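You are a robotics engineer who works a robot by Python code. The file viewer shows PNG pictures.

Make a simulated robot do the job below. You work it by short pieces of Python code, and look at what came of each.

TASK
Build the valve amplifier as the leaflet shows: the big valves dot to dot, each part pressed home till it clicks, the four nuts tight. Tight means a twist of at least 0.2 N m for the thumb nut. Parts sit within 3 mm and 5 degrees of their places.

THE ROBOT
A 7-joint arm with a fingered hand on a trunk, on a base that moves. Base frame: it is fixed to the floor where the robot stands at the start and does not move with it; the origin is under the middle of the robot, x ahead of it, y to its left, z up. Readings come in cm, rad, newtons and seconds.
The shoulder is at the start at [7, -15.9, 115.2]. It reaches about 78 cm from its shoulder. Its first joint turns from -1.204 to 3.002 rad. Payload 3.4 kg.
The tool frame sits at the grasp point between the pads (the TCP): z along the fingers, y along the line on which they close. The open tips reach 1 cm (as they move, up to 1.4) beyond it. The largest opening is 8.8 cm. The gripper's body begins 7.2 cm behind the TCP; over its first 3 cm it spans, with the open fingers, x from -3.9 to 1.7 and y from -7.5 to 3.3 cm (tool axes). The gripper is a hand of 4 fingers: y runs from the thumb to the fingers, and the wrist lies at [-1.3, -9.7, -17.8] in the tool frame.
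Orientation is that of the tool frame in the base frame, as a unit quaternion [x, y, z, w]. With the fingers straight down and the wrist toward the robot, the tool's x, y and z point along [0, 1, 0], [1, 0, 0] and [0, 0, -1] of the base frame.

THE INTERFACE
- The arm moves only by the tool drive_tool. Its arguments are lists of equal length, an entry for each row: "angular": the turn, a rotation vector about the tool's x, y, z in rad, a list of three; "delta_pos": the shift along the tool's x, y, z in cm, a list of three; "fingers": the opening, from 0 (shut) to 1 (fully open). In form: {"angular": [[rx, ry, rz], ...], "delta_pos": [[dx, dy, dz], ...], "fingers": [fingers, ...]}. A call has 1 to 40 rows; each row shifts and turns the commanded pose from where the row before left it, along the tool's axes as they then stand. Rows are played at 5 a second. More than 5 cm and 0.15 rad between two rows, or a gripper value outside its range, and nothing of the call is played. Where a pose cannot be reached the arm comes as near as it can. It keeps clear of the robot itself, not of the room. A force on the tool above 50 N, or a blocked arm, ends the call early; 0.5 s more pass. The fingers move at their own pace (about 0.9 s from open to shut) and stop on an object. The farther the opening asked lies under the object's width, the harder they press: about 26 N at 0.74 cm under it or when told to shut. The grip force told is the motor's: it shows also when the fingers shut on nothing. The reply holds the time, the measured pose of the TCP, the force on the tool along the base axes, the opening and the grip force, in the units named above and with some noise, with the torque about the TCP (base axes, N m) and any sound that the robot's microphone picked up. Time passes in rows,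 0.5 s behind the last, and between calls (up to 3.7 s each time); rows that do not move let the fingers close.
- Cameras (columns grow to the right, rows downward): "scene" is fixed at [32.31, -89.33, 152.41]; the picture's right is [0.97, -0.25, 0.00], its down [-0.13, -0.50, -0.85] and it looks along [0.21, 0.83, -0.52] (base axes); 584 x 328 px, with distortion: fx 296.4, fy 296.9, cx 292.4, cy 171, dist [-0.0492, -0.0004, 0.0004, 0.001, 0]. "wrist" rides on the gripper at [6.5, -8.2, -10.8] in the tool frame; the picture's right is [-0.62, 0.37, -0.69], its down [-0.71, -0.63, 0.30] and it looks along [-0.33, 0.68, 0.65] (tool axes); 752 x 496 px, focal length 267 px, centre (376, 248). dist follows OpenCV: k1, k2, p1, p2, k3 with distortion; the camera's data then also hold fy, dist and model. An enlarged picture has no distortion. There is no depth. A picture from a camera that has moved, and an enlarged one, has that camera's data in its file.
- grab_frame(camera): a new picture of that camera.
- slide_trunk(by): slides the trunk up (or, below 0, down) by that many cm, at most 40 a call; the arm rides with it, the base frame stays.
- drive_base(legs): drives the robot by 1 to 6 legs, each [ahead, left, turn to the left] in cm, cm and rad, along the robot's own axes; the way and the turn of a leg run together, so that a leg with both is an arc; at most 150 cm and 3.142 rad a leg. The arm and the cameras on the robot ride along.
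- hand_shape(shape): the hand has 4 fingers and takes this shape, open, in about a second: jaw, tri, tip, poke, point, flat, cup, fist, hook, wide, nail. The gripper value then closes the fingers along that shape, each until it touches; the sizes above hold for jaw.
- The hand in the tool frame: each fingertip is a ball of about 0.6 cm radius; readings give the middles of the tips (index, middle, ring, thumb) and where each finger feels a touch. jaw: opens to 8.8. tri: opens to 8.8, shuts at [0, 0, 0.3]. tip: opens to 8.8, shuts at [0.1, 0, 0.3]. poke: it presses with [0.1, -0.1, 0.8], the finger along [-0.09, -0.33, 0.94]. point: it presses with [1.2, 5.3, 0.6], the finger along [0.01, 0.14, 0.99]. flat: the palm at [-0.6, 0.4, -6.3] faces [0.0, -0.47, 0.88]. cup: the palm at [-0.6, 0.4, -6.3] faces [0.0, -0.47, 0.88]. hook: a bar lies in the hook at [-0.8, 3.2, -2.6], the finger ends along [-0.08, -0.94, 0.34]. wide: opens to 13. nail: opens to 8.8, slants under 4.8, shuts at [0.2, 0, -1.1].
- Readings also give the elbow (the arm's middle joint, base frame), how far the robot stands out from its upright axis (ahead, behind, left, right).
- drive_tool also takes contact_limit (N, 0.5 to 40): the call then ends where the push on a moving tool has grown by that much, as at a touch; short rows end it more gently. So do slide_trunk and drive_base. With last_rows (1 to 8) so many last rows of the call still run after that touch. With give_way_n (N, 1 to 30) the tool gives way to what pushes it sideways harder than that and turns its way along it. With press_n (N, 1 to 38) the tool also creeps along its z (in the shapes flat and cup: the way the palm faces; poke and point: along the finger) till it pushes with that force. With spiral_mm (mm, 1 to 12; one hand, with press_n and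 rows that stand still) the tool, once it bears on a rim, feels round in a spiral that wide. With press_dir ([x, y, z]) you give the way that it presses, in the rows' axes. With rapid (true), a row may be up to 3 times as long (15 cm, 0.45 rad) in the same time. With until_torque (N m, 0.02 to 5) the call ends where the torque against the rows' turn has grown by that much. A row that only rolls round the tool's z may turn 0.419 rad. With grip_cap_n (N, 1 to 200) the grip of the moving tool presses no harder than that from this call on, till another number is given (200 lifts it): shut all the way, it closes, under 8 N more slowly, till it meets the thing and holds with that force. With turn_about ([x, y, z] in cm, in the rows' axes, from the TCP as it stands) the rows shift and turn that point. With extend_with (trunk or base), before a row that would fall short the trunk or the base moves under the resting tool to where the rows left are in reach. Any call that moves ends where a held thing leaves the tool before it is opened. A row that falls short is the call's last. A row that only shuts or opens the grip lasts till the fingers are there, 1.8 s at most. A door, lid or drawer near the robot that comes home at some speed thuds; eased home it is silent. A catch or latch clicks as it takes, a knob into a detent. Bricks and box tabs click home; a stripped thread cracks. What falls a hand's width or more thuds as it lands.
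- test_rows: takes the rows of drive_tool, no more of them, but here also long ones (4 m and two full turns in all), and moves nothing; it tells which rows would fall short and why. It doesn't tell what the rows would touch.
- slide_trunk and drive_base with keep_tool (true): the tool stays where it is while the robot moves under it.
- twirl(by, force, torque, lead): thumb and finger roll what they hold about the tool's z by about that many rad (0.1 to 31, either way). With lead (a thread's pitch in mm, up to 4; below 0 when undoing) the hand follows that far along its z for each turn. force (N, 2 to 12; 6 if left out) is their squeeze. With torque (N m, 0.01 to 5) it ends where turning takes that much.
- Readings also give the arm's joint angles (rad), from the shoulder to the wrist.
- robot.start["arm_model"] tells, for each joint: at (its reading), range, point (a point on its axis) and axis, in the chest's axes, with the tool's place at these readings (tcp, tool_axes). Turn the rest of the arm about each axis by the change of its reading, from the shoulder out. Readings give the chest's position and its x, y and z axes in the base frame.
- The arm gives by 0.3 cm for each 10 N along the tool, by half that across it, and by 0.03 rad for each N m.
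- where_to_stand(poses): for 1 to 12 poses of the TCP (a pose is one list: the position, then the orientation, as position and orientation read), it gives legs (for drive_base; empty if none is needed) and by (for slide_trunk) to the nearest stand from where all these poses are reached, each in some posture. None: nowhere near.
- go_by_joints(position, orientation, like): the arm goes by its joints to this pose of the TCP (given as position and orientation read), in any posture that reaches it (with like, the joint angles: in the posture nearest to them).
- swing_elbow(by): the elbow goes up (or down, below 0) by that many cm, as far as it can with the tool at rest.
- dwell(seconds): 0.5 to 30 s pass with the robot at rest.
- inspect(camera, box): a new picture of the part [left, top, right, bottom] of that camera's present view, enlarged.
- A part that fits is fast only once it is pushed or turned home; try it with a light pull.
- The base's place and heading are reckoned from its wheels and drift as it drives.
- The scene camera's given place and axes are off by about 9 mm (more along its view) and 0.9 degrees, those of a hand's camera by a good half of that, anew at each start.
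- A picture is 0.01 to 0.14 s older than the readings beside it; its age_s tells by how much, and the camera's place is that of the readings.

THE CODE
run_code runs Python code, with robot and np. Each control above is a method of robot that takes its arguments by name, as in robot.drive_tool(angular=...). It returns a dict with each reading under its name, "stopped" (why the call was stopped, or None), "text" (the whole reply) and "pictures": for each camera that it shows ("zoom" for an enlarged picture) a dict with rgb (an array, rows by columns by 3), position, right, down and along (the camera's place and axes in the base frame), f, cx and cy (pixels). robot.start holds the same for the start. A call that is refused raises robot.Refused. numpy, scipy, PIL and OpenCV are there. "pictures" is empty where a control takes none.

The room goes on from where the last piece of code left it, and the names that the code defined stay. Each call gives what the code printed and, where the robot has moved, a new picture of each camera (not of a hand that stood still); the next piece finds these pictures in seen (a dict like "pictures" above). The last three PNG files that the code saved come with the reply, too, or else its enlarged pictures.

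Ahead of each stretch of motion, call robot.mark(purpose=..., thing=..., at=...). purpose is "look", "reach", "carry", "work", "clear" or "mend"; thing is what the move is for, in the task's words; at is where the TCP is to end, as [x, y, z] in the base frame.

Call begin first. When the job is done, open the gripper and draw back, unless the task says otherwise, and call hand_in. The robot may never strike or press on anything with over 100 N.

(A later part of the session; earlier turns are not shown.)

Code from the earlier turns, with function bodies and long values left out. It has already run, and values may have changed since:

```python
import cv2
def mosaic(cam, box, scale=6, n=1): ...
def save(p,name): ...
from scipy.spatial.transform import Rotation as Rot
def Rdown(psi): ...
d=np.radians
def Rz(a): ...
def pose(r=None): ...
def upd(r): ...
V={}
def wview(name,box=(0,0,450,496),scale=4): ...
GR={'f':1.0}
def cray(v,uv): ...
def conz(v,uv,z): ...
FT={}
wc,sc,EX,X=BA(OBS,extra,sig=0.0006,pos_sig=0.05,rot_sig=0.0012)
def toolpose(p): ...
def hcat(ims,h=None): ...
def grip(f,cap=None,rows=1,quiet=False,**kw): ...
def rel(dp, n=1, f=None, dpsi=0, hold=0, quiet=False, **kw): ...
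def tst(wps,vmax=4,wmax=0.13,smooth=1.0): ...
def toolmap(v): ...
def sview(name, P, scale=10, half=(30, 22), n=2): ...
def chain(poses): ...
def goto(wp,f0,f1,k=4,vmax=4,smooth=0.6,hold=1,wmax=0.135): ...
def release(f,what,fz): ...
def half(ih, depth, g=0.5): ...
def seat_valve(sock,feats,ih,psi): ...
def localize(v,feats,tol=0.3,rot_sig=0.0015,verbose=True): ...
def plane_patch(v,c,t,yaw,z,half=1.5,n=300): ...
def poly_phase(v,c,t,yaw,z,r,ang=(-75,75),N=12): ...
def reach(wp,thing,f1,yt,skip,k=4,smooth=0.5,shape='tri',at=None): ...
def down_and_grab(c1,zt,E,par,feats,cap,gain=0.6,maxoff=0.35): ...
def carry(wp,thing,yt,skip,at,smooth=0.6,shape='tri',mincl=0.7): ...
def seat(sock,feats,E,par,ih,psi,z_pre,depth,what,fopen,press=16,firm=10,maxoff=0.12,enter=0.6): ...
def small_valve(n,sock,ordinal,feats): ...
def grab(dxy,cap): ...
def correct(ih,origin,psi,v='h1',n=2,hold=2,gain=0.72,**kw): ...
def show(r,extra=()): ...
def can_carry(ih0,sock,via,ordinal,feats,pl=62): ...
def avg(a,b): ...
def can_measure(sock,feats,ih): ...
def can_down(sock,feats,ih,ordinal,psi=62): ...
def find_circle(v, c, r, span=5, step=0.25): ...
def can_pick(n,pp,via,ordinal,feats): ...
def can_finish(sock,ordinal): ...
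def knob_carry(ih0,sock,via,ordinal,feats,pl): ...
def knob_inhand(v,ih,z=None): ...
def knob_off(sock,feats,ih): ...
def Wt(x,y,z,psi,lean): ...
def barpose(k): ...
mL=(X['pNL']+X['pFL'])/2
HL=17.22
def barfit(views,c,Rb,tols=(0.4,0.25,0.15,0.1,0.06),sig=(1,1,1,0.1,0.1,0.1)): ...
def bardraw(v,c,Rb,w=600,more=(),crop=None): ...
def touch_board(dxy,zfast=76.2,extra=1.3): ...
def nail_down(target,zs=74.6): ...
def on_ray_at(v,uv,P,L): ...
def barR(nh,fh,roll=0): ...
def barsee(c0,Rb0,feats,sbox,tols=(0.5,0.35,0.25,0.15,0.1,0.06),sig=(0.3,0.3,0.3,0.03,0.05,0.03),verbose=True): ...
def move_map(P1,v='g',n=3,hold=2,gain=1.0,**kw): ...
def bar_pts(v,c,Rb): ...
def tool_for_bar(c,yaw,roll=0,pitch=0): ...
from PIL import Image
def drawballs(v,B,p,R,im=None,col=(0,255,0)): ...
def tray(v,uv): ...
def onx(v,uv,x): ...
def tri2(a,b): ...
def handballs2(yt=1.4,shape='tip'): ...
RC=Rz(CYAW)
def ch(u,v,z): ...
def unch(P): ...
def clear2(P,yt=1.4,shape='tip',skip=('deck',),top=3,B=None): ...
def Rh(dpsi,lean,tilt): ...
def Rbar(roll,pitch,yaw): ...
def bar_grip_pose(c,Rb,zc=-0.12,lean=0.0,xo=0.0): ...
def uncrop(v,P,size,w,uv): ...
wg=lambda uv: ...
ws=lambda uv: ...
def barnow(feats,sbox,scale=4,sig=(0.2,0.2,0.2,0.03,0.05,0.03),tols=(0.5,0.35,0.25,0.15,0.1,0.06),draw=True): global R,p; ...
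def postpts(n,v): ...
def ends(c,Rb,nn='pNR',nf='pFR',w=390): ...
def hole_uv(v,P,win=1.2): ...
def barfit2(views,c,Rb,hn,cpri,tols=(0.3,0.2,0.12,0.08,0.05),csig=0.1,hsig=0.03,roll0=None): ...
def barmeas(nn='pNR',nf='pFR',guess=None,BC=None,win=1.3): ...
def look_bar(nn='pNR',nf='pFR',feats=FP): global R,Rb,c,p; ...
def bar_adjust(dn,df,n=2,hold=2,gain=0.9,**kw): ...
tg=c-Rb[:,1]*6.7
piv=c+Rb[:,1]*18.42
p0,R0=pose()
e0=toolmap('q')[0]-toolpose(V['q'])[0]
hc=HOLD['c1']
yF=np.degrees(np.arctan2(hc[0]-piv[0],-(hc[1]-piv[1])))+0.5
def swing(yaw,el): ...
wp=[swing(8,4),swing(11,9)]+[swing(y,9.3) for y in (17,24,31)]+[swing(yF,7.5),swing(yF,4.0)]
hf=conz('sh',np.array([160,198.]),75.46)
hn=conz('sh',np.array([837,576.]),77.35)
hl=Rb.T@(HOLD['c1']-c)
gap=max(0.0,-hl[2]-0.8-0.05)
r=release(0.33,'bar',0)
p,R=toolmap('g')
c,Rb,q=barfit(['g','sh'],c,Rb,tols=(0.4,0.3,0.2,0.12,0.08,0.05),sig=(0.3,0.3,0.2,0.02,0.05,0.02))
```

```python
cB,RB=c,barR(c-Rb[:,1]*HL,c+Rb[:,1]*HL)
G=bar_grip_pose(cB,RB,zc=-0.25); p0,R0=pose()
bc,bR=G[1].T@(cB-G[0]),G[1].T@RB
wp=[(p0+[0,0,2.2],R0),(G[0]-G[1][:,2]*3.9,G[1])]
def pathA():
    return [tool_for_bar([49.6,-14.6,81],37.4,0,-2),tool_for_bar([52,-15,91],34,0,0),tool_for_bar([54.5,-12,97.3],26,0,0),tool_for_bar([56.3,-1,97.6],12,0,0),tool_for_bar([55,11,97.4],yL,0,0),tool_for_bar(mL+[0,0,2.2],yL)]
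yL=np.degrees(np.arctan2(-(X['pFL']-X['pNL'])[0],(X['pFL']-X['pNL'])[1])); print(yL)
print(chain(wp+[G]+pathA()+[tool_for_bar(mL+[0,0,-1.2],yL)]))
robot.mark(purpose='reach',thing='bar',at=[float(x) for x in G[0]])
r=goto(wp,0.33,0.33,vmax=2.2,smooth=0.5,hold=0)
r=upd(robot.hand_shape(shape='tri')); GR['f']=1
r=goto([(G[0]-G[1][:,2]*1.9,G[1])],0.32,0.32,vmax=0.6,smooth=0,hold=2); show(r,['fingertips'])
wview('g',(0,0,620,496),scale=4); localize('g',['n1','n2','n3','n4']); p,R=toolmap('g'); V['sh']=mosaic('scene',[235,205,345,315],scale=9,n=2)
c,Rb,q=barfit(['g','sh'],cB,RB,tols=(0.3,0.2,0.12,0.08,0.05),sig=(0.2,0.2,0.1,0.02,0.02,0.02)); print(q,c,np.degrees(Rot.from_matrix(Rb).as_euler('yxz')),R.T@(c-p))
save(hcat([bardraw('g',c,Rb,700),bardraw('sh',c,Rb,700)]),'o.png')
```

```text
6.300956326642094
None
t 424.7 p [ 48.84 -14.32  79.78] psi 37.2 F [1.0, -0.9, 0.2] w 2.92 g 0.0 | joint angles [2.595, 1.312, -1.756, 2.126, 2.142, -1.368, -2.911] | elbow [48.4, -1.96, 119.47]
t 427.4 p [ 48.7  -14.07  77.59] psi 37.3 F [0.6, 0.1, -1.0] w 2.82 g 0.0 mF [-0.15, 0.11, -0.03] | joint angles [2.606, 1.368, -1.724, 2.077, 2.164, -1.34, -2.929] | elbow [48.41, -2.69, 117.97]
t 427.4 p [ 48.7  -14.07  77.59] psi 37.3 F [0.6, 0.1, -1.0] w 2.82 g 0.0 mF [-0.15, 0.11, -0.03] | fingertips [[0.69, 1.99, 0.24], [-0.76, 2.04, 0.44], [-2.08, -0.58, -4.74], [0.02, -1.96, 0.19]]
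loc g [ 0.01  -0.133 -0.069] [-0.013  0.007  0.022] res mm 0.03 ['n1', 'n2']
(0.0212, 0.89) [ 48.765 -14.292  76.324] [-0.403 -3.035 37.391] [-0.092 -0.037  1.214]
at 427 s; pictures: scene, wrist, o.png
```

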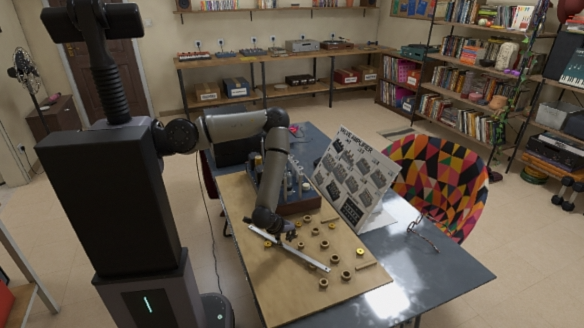

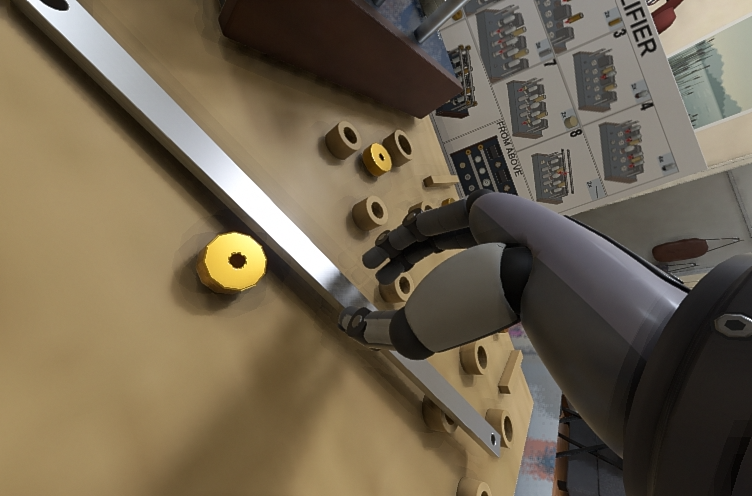

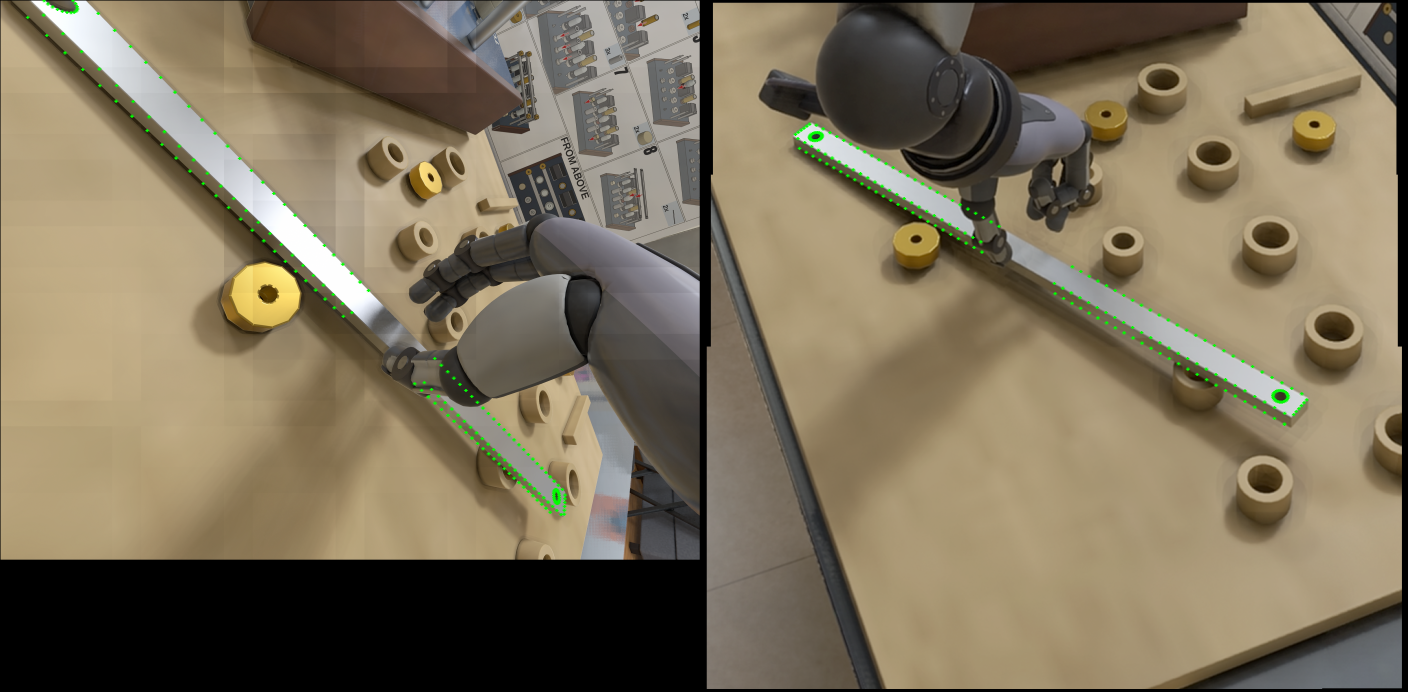

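```python
cB,RB=c,Rb
robot.mark(purpose='reach',thing='bar',at=[float(x) for x in G[0]])
r=rel(R@np.array([-0.08,-0.06,1.87]),n=3,hold=2)
wview('g',(0,0,620,496),scale=4); localize('g',['n1','n2','n3','n4']); p,R=toolmap('g'); V['sh']=mosaic('scene',[235,205,345,315],scale=9,n=2)
c,Rb,q=barfit(['g','sh'],cB,RB,tols=(0.3,0.2,0.12,0.08,0.05),sig=(0.1,0.1,0.05,0.01,0.01,0.01)); it=R.T@(c-p); print(q,c,np.degrees(Rot.from_matrix(Rb).as_euler('yxz')),it)
if abs(it[0])<0.22 and abs(it[1])<0.25 and -0.8<it[2]<-0.5:
    r=grip(0,cap=10,rows=3); print(r.get('touch'))
    wview('g',(0,0,620,496),scale=4); localize('g',['n1','n2','n3','n4']); p,R=toolmap('g'); V['sh']=mosaic('scene',[235,205,345,315],scale=9,n=2)
    c,Rb,q=barfit(['g','sh'],cB,RB,tols=(0.4,0.3,0.2,0.12,0.08,0.05),sig=(0.2,0.2,0.1,0.03,0.05,0.02)); print(q,c,np.degrees(Rot.from_matrix(Rb).as_euler('yxz')),R.T@(c-p),np.degrees(Rot.from_matrix(Rdown(0)@R.T@Rb).as_euler('yxz')))
save(hcat([bardraw('g',c,Rb,520,crop=(p,3.5)),bardraw('sh',c,Rb,520,crop=(p,4)),bardraw('g',c,Rb,520,crop=(c-Rb[:,1]*HL,3))]),'o.png')
```

```text
t 428.5 p [ 48.72 -14.33  75.78] psi 37.3 F [0.0, -0.2, -0.6] w 2.85 g 0.1 mF [0.13, 0.08, -0.22]
loc g [-0.022 -0.051 -0.095] [-0.008  0.011 -0.004] res mm 0.01 ['n2']
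(0.0234, 0.77) [ 48.825 -14.303  76.277] [-0.269 -3.432 37.059] [-0.034  0.126 -0.51 ]
t 430.3 p [ 48.7  -14.34  75.78] psi 37.3 F [-0.1, 0.0, -0.1] w 1.35 g 10.0 mF [0.44, 0.36, -0.13] | fingertips [[0.66, 1.1, 0.26], [-0.81, 1.1, 0.32], [-2.12, -0.55, -5.1], [-0.02, -1.33, 0.1]]
[[0.69, 0.64, 0.31], [-0.83, 0.61, 0.31], None, [-0.01, -0.86, 0.2]]
loc g [-0.022 -0.046 -0.09 ] [-0.008  0.01  -0.003] res mm 0.01 ['n2']
(0.0218, 0.81) [ 48.653 -14.414  76.433] [ 0.399 -2.925 37.412] [-0.038 -0.048 -0.664] [ 0.411 -0.183  0.16 ]
at 430 s; pictures: scene, wrist, o.png
```

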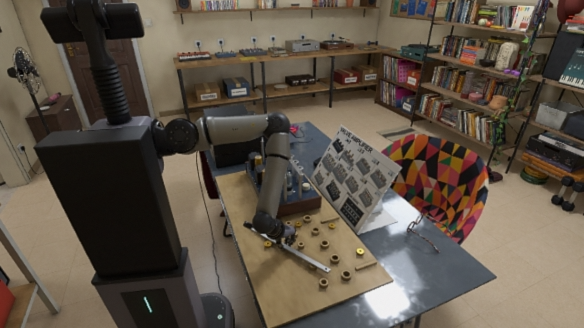

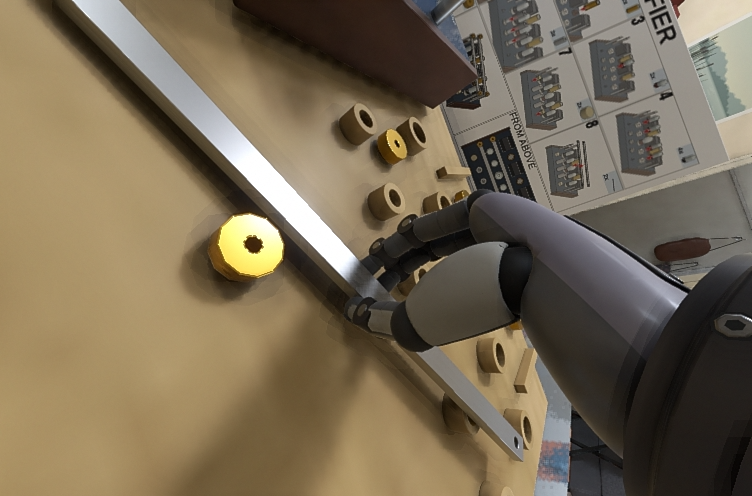

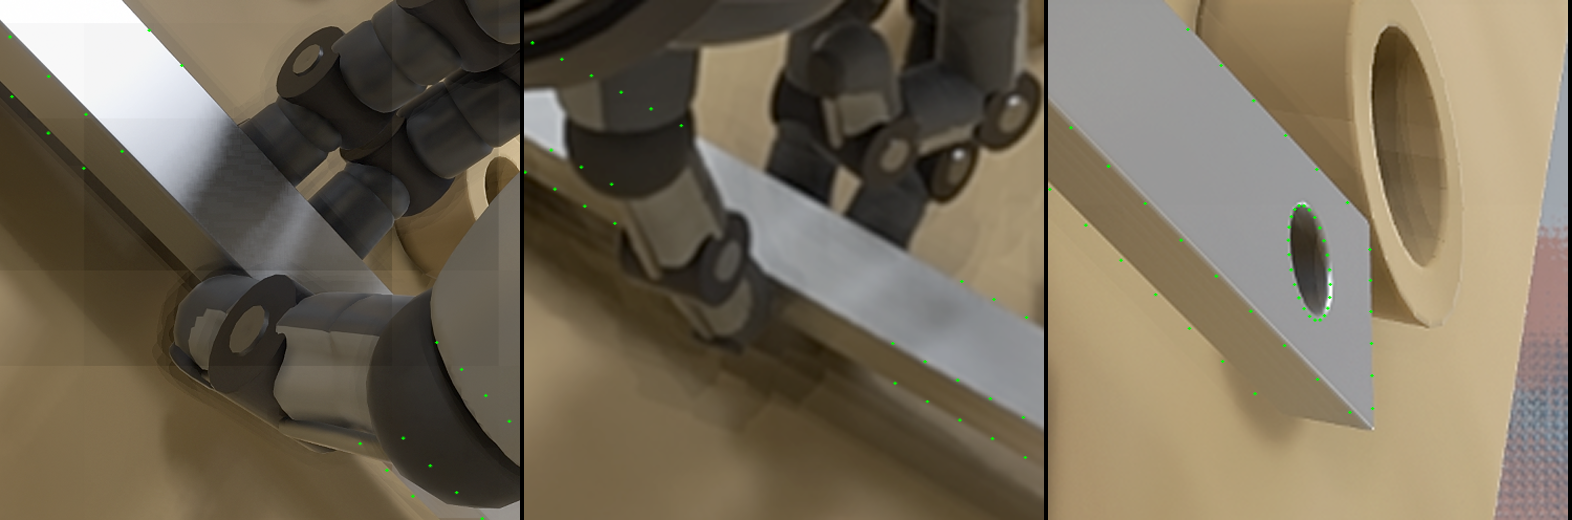

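```python
bc,bR=R.T@(c-p),R.T@Rb; BC0=bc.copy()
wp=pathA(); wp[-1]=tool_for_bar(mL+[0,0,2.0],yL,0,0.7)
robot.mark(purpose='carry',thing='bar',at=[float(x) for x in wp[-1][0]])
r=goto(wp,0,0,vmax=1.9,wmax=0.05,smooth=1.5,hold=3); print(r.get('touch'),r['fingertips'])
FL=['pNL','pNR','pFL','pFR','cs1','cs2','cs3','D1','D2','D3','D4','D5']
wview('g',(0,0,620,496),scale=4); localize('g',FL); p,R=toolmap('g')
V['s1']=sview('s1',X['pNL']+[0,2,0.8],scale=14,n=4)
c,Rb=barmeas('pNL','pFL'); ends(c,Rb,'pNL','pFL',w=560)
```

```text
t 438.3 p [51.27 22.6  95.2 ] psi 6.3 F [0.7, 0.1, -1.9] w 1.29 g 10.0 mF [0.2, -0.01, -1.07] | joint angles [2.349, -0.138, -0.866, 2.238, 2.073, -0.175, -1.131] | elbow [20.47, 19.75, 133.68]
[[0.59, 0.7, 0.23], [-0.72, 0.66, 0.31], None, [0.05, -0.82, 0.23]] [[0.64, 1.04, 0.36], [-0.7, 0.98, 0.35], [-2.03, -0.42, -5.57], [-0.02, -1.33, 0.1]]
loc g [ 0.     0.031 -0.103] [ 0.014 -0.051  0.026] res mm 0.49 ['pNL', 'pNR', 'D4', 'D5']
 tri [0.512 0.512] [-0.17  0.04 -0.13] fit (0.0291, 0.6) r,p,y [-5.82  2.26  5.52] in tool [-0.09 -0.28 -0.87] [-5.15  1.61 -0.77]
 near hole - stud [-0.46 -0.1   1.23]  far hole - stud [0.   0.01 2.6 ]
at 438 s; pictures: scene, wrist, o.png
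```

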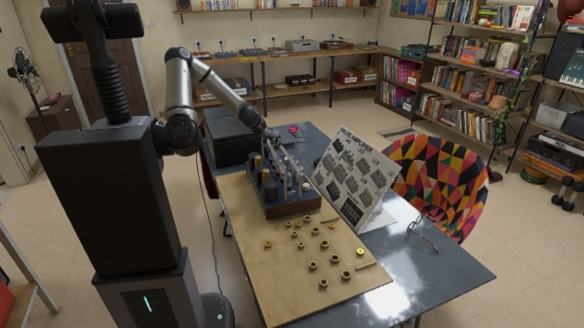

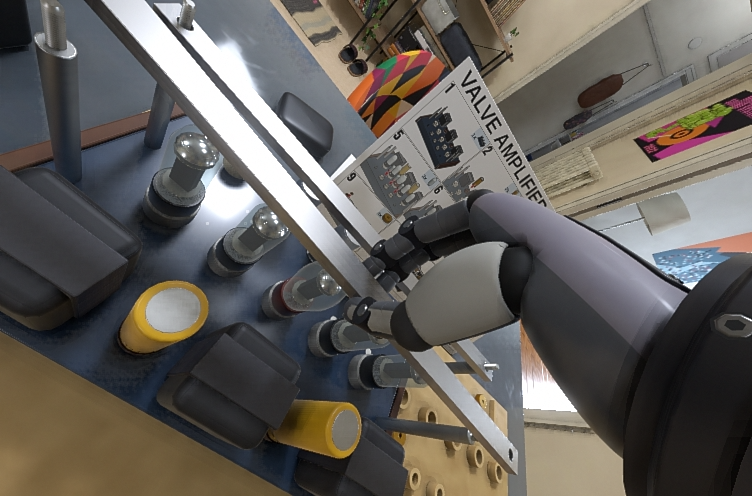

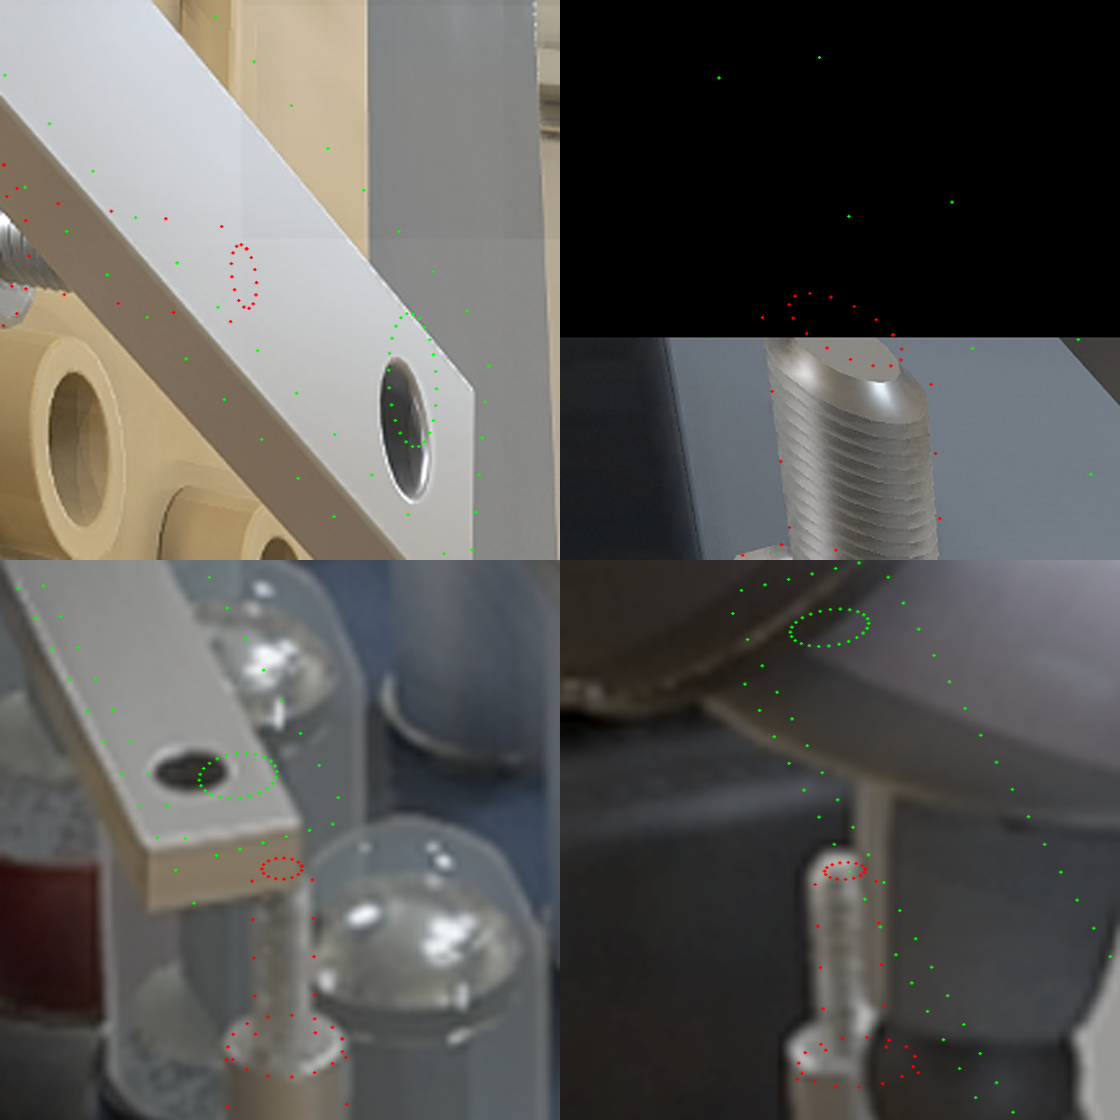

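```python
Pn=X['pNL']+[0,0,0.3]
g,e=tri2(cray('g',uncrop('g',Pn,2.8,560,(405,428))),cray('s1',uncrop('s1',Pn,2.8,560,(191,211)))); print(g-X['pNL'],e)
c,Rb=barmeas('pNL','pFL',guess=g,win=0.9); ends(c,Rb,'pNL','pFL',w=560); save(bardraw('g',c,Rb,1100),'o2.png')
```

```text
[-0.87   0.012  1.258] [0.021514025942672363, 0.021514025942663103]
 tri [0.022 0.022] [ 0.01 -0.03  0.01] fit (0.0119, 0.82) r,p,y [1.98 1.6  3.58] in tool [ 0.08 -0.08 -0.69] [ 2.62  0.92 -2.7 ]
 near hole - stud [-0.85  0.09  1.25]  far hole - stud [0.79 0.16 2.22]
at 438 s; pictures: o.png, o2.png
```

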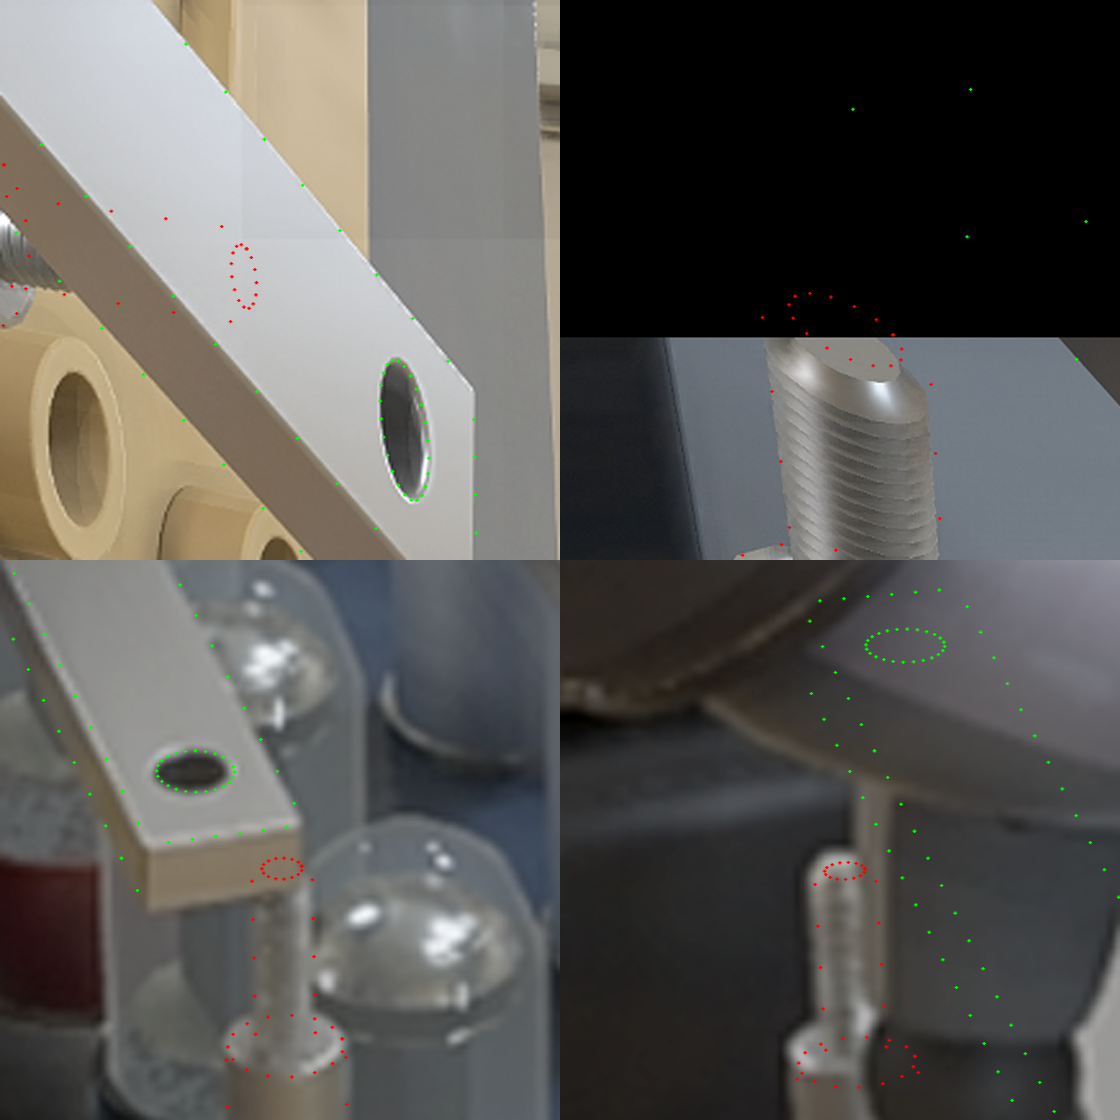

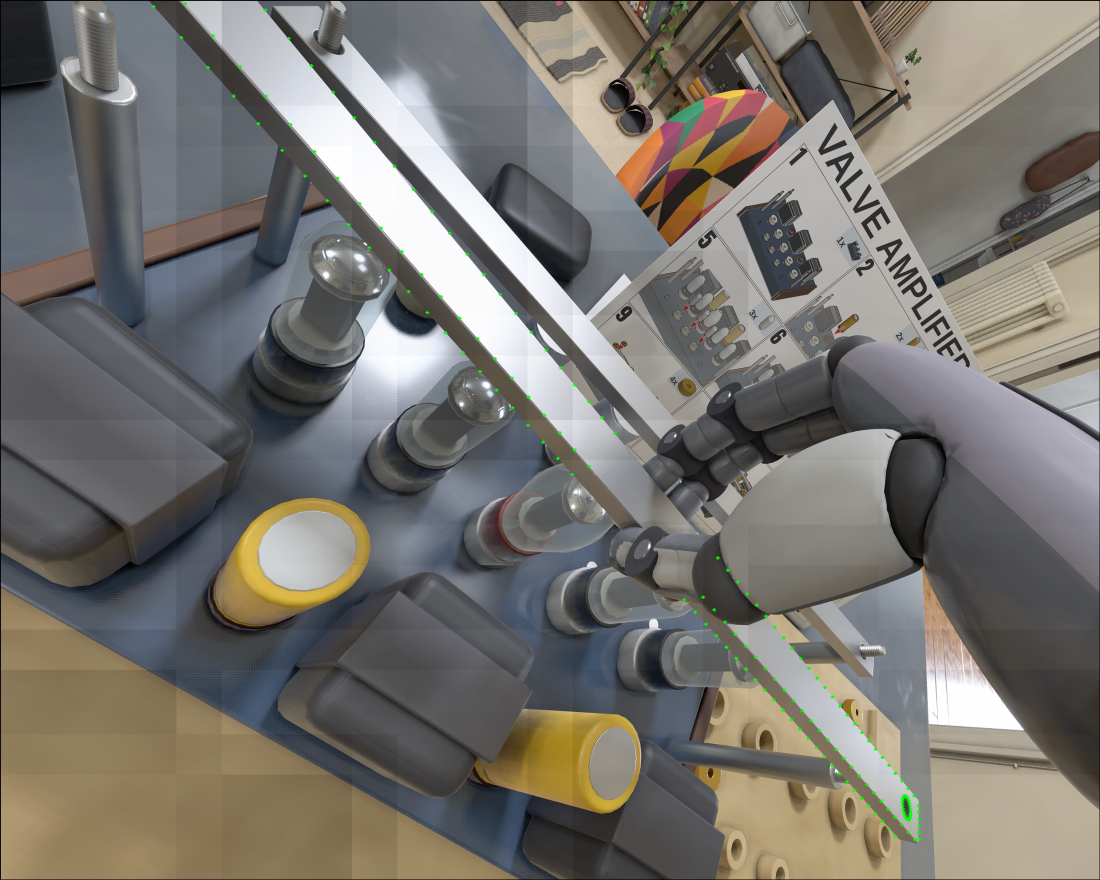

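```python
bR=R.T@Rb; BC0=(BC0+R.T@(c-p))/2
wview('g',(0,0,620,496),scale=4); localize('g',FL); p,R=toolmap('g')
V['s1']=sview('s1',X['pNL']+[0,2,0.8],scale=14,n=4)
c,Rb=barmeas('pNL','pFL',win=1.1); ends(c,Rb,'pNL','pFL',w=560)
```

```text
loc g [ 0.092  0.007 -0.119] [-0.013  0.071  0.04 ] res mm 0.15 ['pNL', 'pNR', 'D4', 'D5']
 tri [0.043 0.043] [ 0.01 -0.04  0.02] fit (0.0231, 0.71) r,p,y [3.09 1.81 3.72] in tool [ 0.14 -0.16 -0.78] [ 3.62  1.15 -2.57]
 near hole - stud [-0.82  0.11  1.25]  far hole - stud [0.73 0.19 2.35]
at 438 s; pictures: o.png
```

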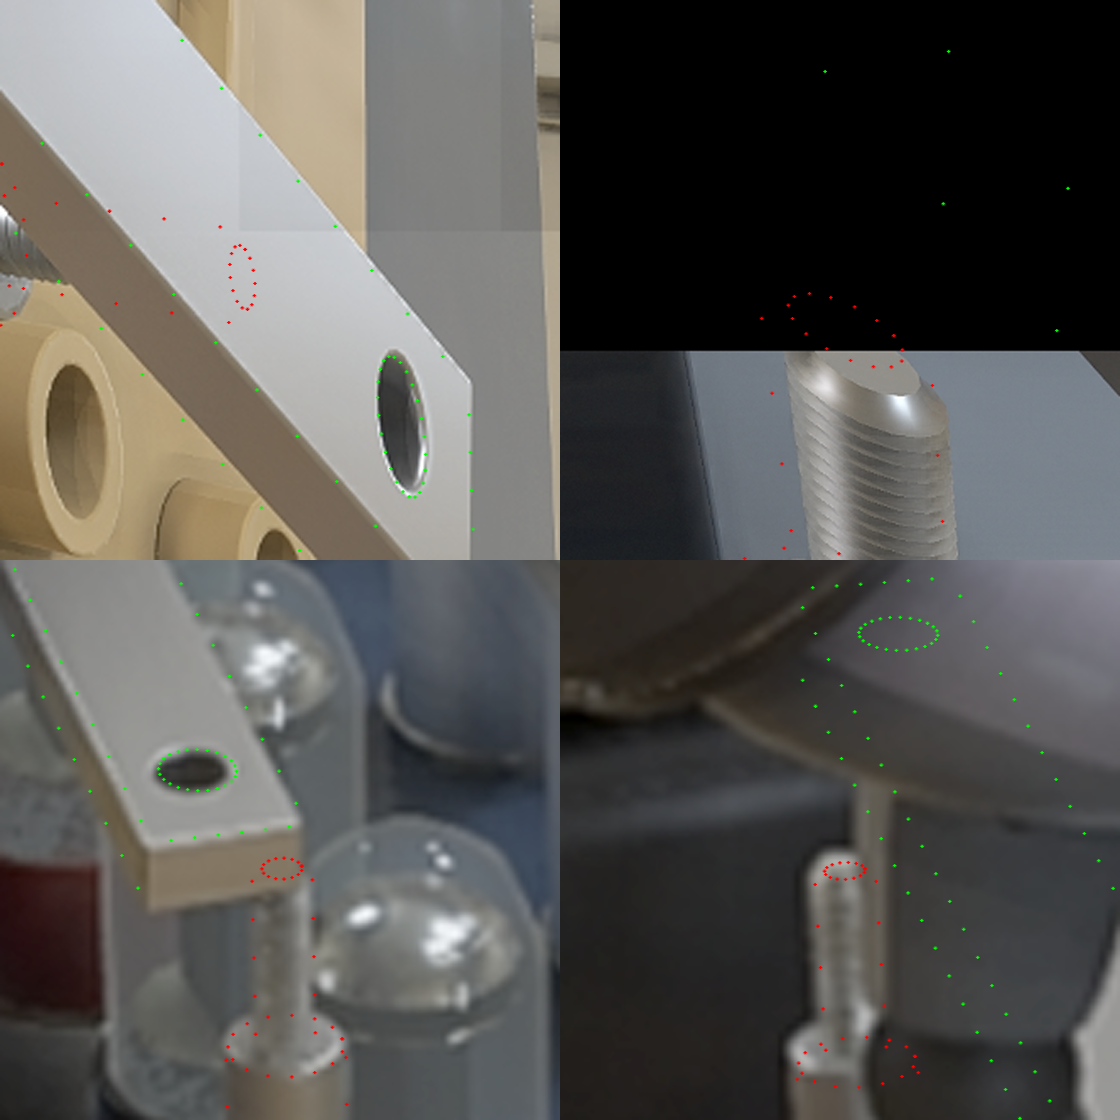

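```python
print(FT['capA'],FT['capB'])
FL=['pNR','pFL','pFR','cs1','cs2','cs3','D1','D2','D3','D4','D5','capA','capB']
localize('g',FL); p,R=toolmap('g'); c,Rb=barmeas('pNL','pFL',win=1.1)
dn=-((c-Rb[:,1]*HL-X['pNL'])@RC); df=-((c+Rb[:,1]*HL-X['pFL'])@RC); dn[2]+=1.05; df[2]+=1.8
robot.mark(purpose='carry',thing='bar',at=[float(x) for x in pose()[0]-[0,0,0.3]])
r=bar_adjust(dn,df,n=4,hold=3,gain=0.88); bR=R.T@Rb; print(r.get('touch'))
look_bar('pNL','pFL',FL)
```

```text
(1.1, 0) (1.1, 0)
loc g [ 0.06   0.09  -0.134] [-0.065 -0.019 -0.085] res mm 2.36 ['pNR', 'D4', 'D5', 'capA', 'capB']
 tri [0.026 0.026] [ 0.01 -0.03  0.02] fit (0.0158, 0.83) r,p,y [2.47 1.69 3.61] in tool [ 0.08 -0.12 -0.74] [ 3.08  1.1  -2.57]
 near hole - stud [-0.84  0.11  1.25]  far hole - stud [0.78 0.18 2.27]
t 439.7 p [51.12 22.3  94.91] psi 8.4 F [-1.2, -0.3, -2.5] w 1.14 g 9.8 mF [-0.05, 0.12, -1.16]
[[0.66, 0.65, 0.29], [-0.67, 0.68, 0.35], None, [-0.21, -0.89, 0.11]]
loc g [ 0.008  0.01  -0.216] [-0.058 -0.026 -0.035] res mm 2.23 ['pNR', 'D4', 'D5', 'capA', 'capB']
 tri [0.019 0.019] [ 0.02 -0.03  0.01] fit (0.0117, 0.85) r,p,y [2.95 0.19 7.87] in tool [ 0.04 -0.08 -0.65] [ 3.21  0.06 -0.42]
 near hole - stud [ 0.35 -0.15  1.37]  far hole - stud [-0.59 -0.03  1.49]
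at 440 s; pictures: scene, wrist, o.png
```

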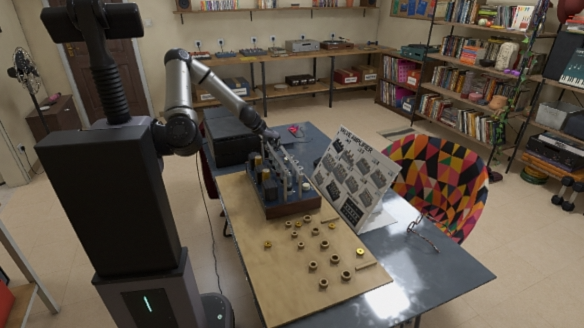

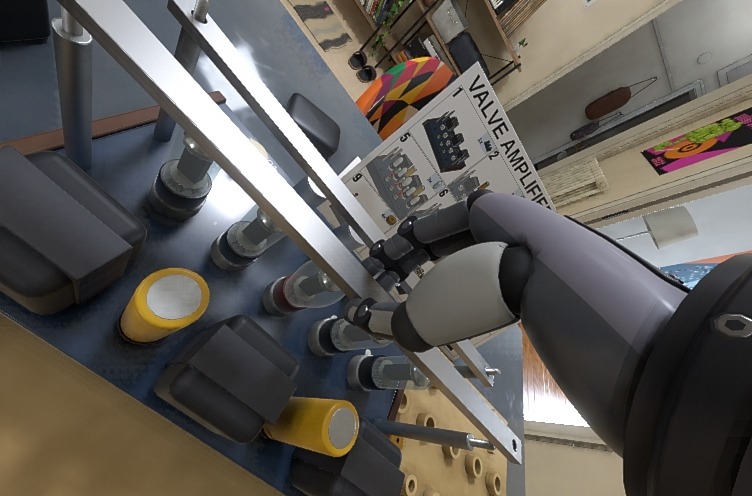

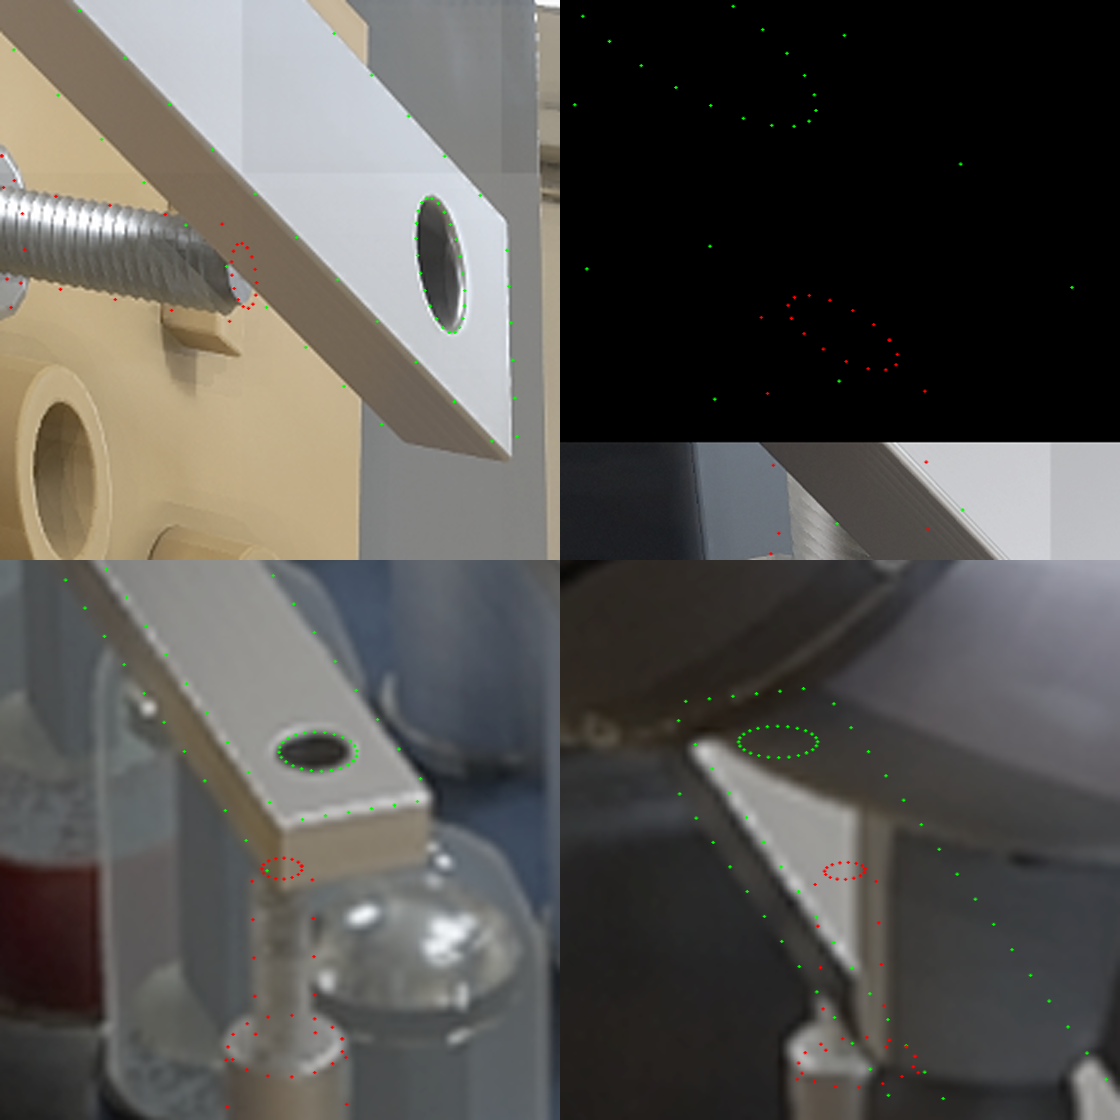

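```python
FL=['pNL','pNR','pFL','pFR','cs1','cs2','cs3','D1','D2','D3','D4','D5']
localize('g',FL); p,R=toolmap('g'); bR=R.T@Rb; c,Rb=barmeas('pNL','pFL',win=1.1)
V['s2']=sview('s2',X['pFL']+[0,0,0.5],scale=14,n=4)
save(np.hstack([cv2.resize(bardraw(v,c,Rb,520,more=[postpts(n,v)],crop=(X[n]+[0,0,dz],2.8)),(520,520)) for v,n,dz in (('g','pNL',0),('g','pFL',-2.5),('g','pFR',-1.5))]),'o.png')
for n in ('pNL','pNR','pFL','pFR'): print(n,unch(X[n]).round(3))
```

```text
loc g [-0.008 -0.032 -0.155] [0.002 0.031 0.052] res mm 0.30 ['pNL', 'pNR', 'D4', 'D5']
 tri [0.029 0.029] [ 0.02 -0.03  0.01] fit (0.0173, 0.86) r,p,y [3.25 0.32 7.99] in tool [ 0.03 -0.1  -0.67] [ 3.46  0.13 -0.39]
 near hole - stud [ 0.36 -0.18  1.38]  far hole - stud [-0.66 -0.06  1.59]
pNL [ -3.003 -17.15   94.04 ]
pNR [  3.223 -17.143  94.006]
pFL [-2.998 17.159 94.03 ]
pFR [ 3.202 17.206 94.   ]
at 440 s; pictures: o.png
```

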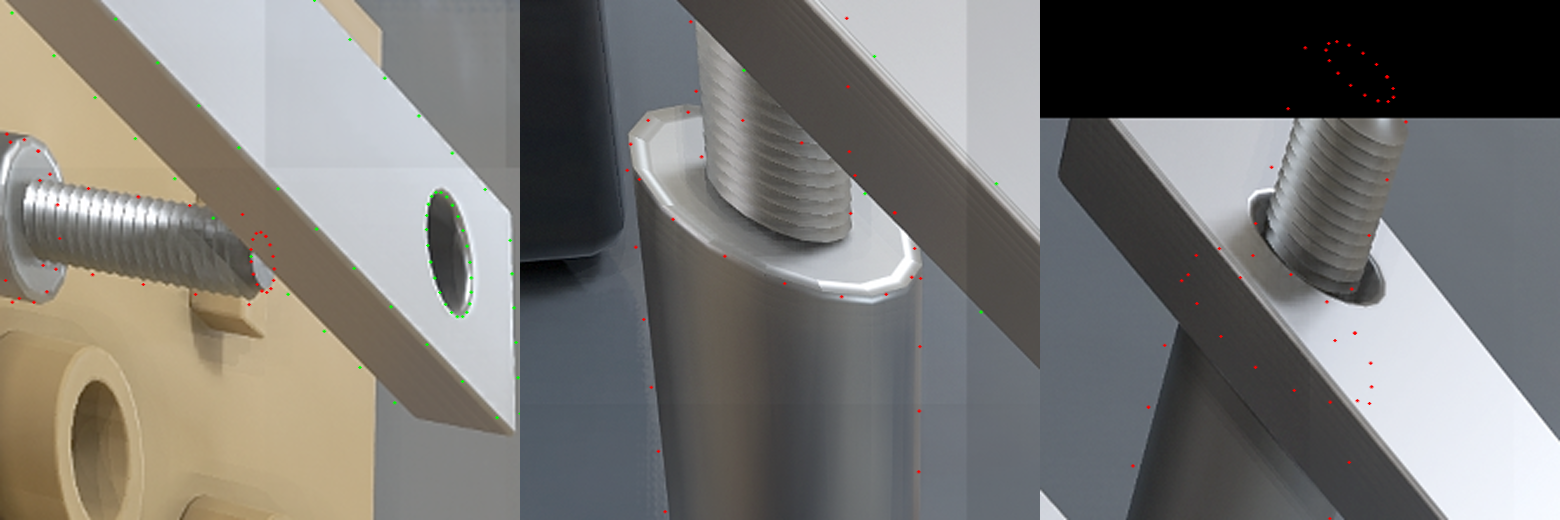

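```python
BC0=np.array([0.04,-0.07,-0.67]); bR=R.T@Rb
robot.mark(purpose='carry',thing='bar',at=[float(x) for x in pose()[0]-[0,0,0.2]])
r=bar_adjust([-0.36,0.15,-0.42],[0.58,0.12,0.1],n=3,hold=4,gain=0.92); print(r.get('touch'))
look_bar('pNL','pFL',[f for f in FL if f!='pNL'])
```

```text
t 441.2 p [51.18 22.63 94.86] psi 7.4 F [-0.2, -0.4, -1.2] w 1.16 g 10.2 mF [0.21, -0.15, -1.02]
[[0.78, 0.76, 0.26], [-0.74, 0.72, 0.28], None, [0.0, -0.84, 0.25]]
loc g [ 0.025 -0.159 -0.098] [ 0.001  0.009 -0.031] res mm 0.06 ['pNR', 'D4', 'D5']
 tri [0.033 0.033] [ 0.02 -0.04  0.01] fit (0.0154, 0.82) r,p,y [3.03 0.25 6.3 ] in tool [ 0.1  -0.11 -0.68] [ 3.44 -0.81 -1.18]
 near hole - stud [-0.08  0.02  1.2 ]  far hole - stud [-0.08  0.15  1.36]
at 441 s; pictures: scene, wrist, o.png
```

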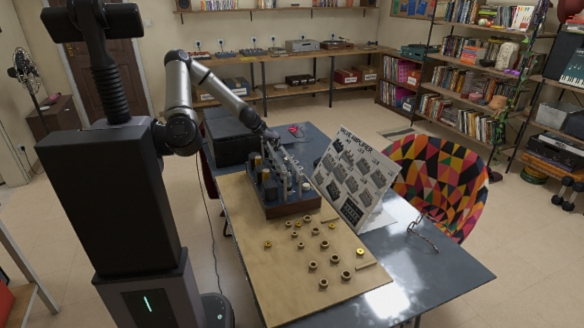

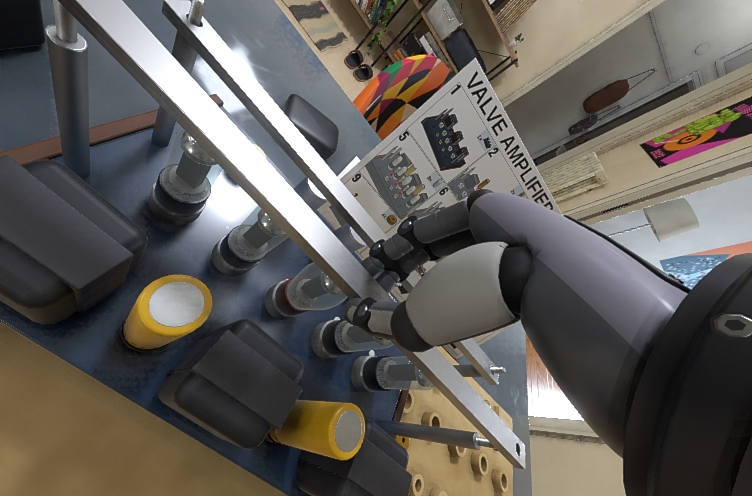

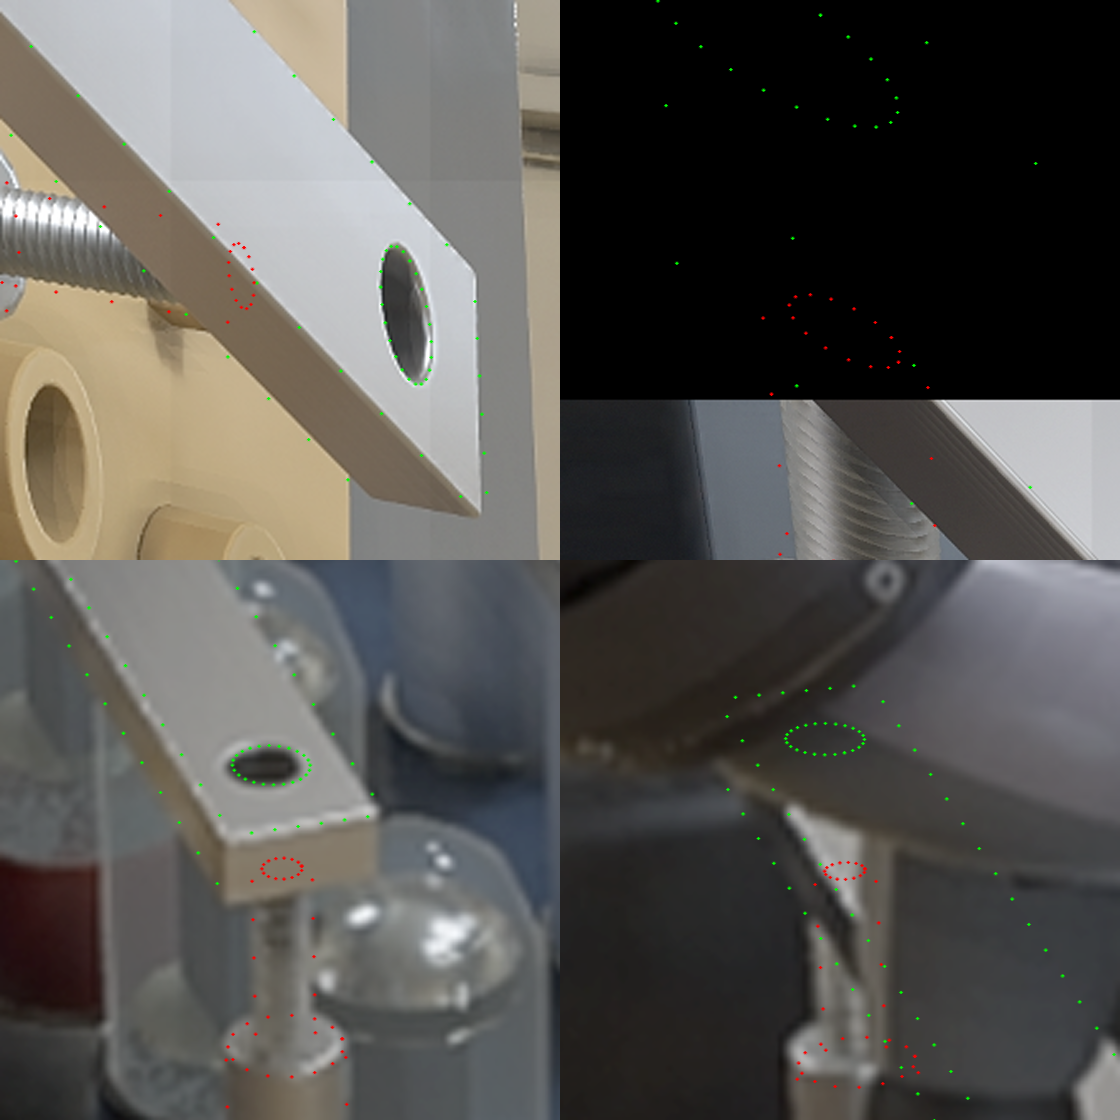

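```python
bR=R.T@Rb
robot.mark(purpose='carry',thing='bar',at=[float(x) for x in pose()[0]-[0,0,0.6]])
r=bar_adjust([0.06,-0.06,-0.9],[0.06,-0.06,-0.3],n=3,hold=2,gain=1.0,contact_limit=2.5); print(r.get('touch'))
look_bar('pNL','pFL',[f for f in FL if f!='pNL'])
```

```text
t 442.4 p [51.28 22.57 94.12] psi 7.4 F [-0.1, 0.2, -1.3] w 1.16 g 10.0 mF [0.15, -0.17, -1.39]
[[0.66, 0.66, 0.35], [-0.69, 0.74, 0.33], None, [-0.05, -0.87, 0.19]]
loc g [ 0.106  0.    -0.039] [-0.036  0.058  0.079] res mm 0.20 ['pNR', 'D4', 'D5']
 tri [0.032 0.032] [ 0.02 -0.03  0.01] fit (0.017, 0.8) r,p,y [3.05 1.23 6.42] in tool [ 0.14 -0.13 -0.71] [ 3.61 -0.65 -1.02]
 near hole - stud [-0.03  0.01  0.29]  far hole - stud [-0.1   0.14  1.04]
at 442 s; pictures: scene, wrist, o.png
```

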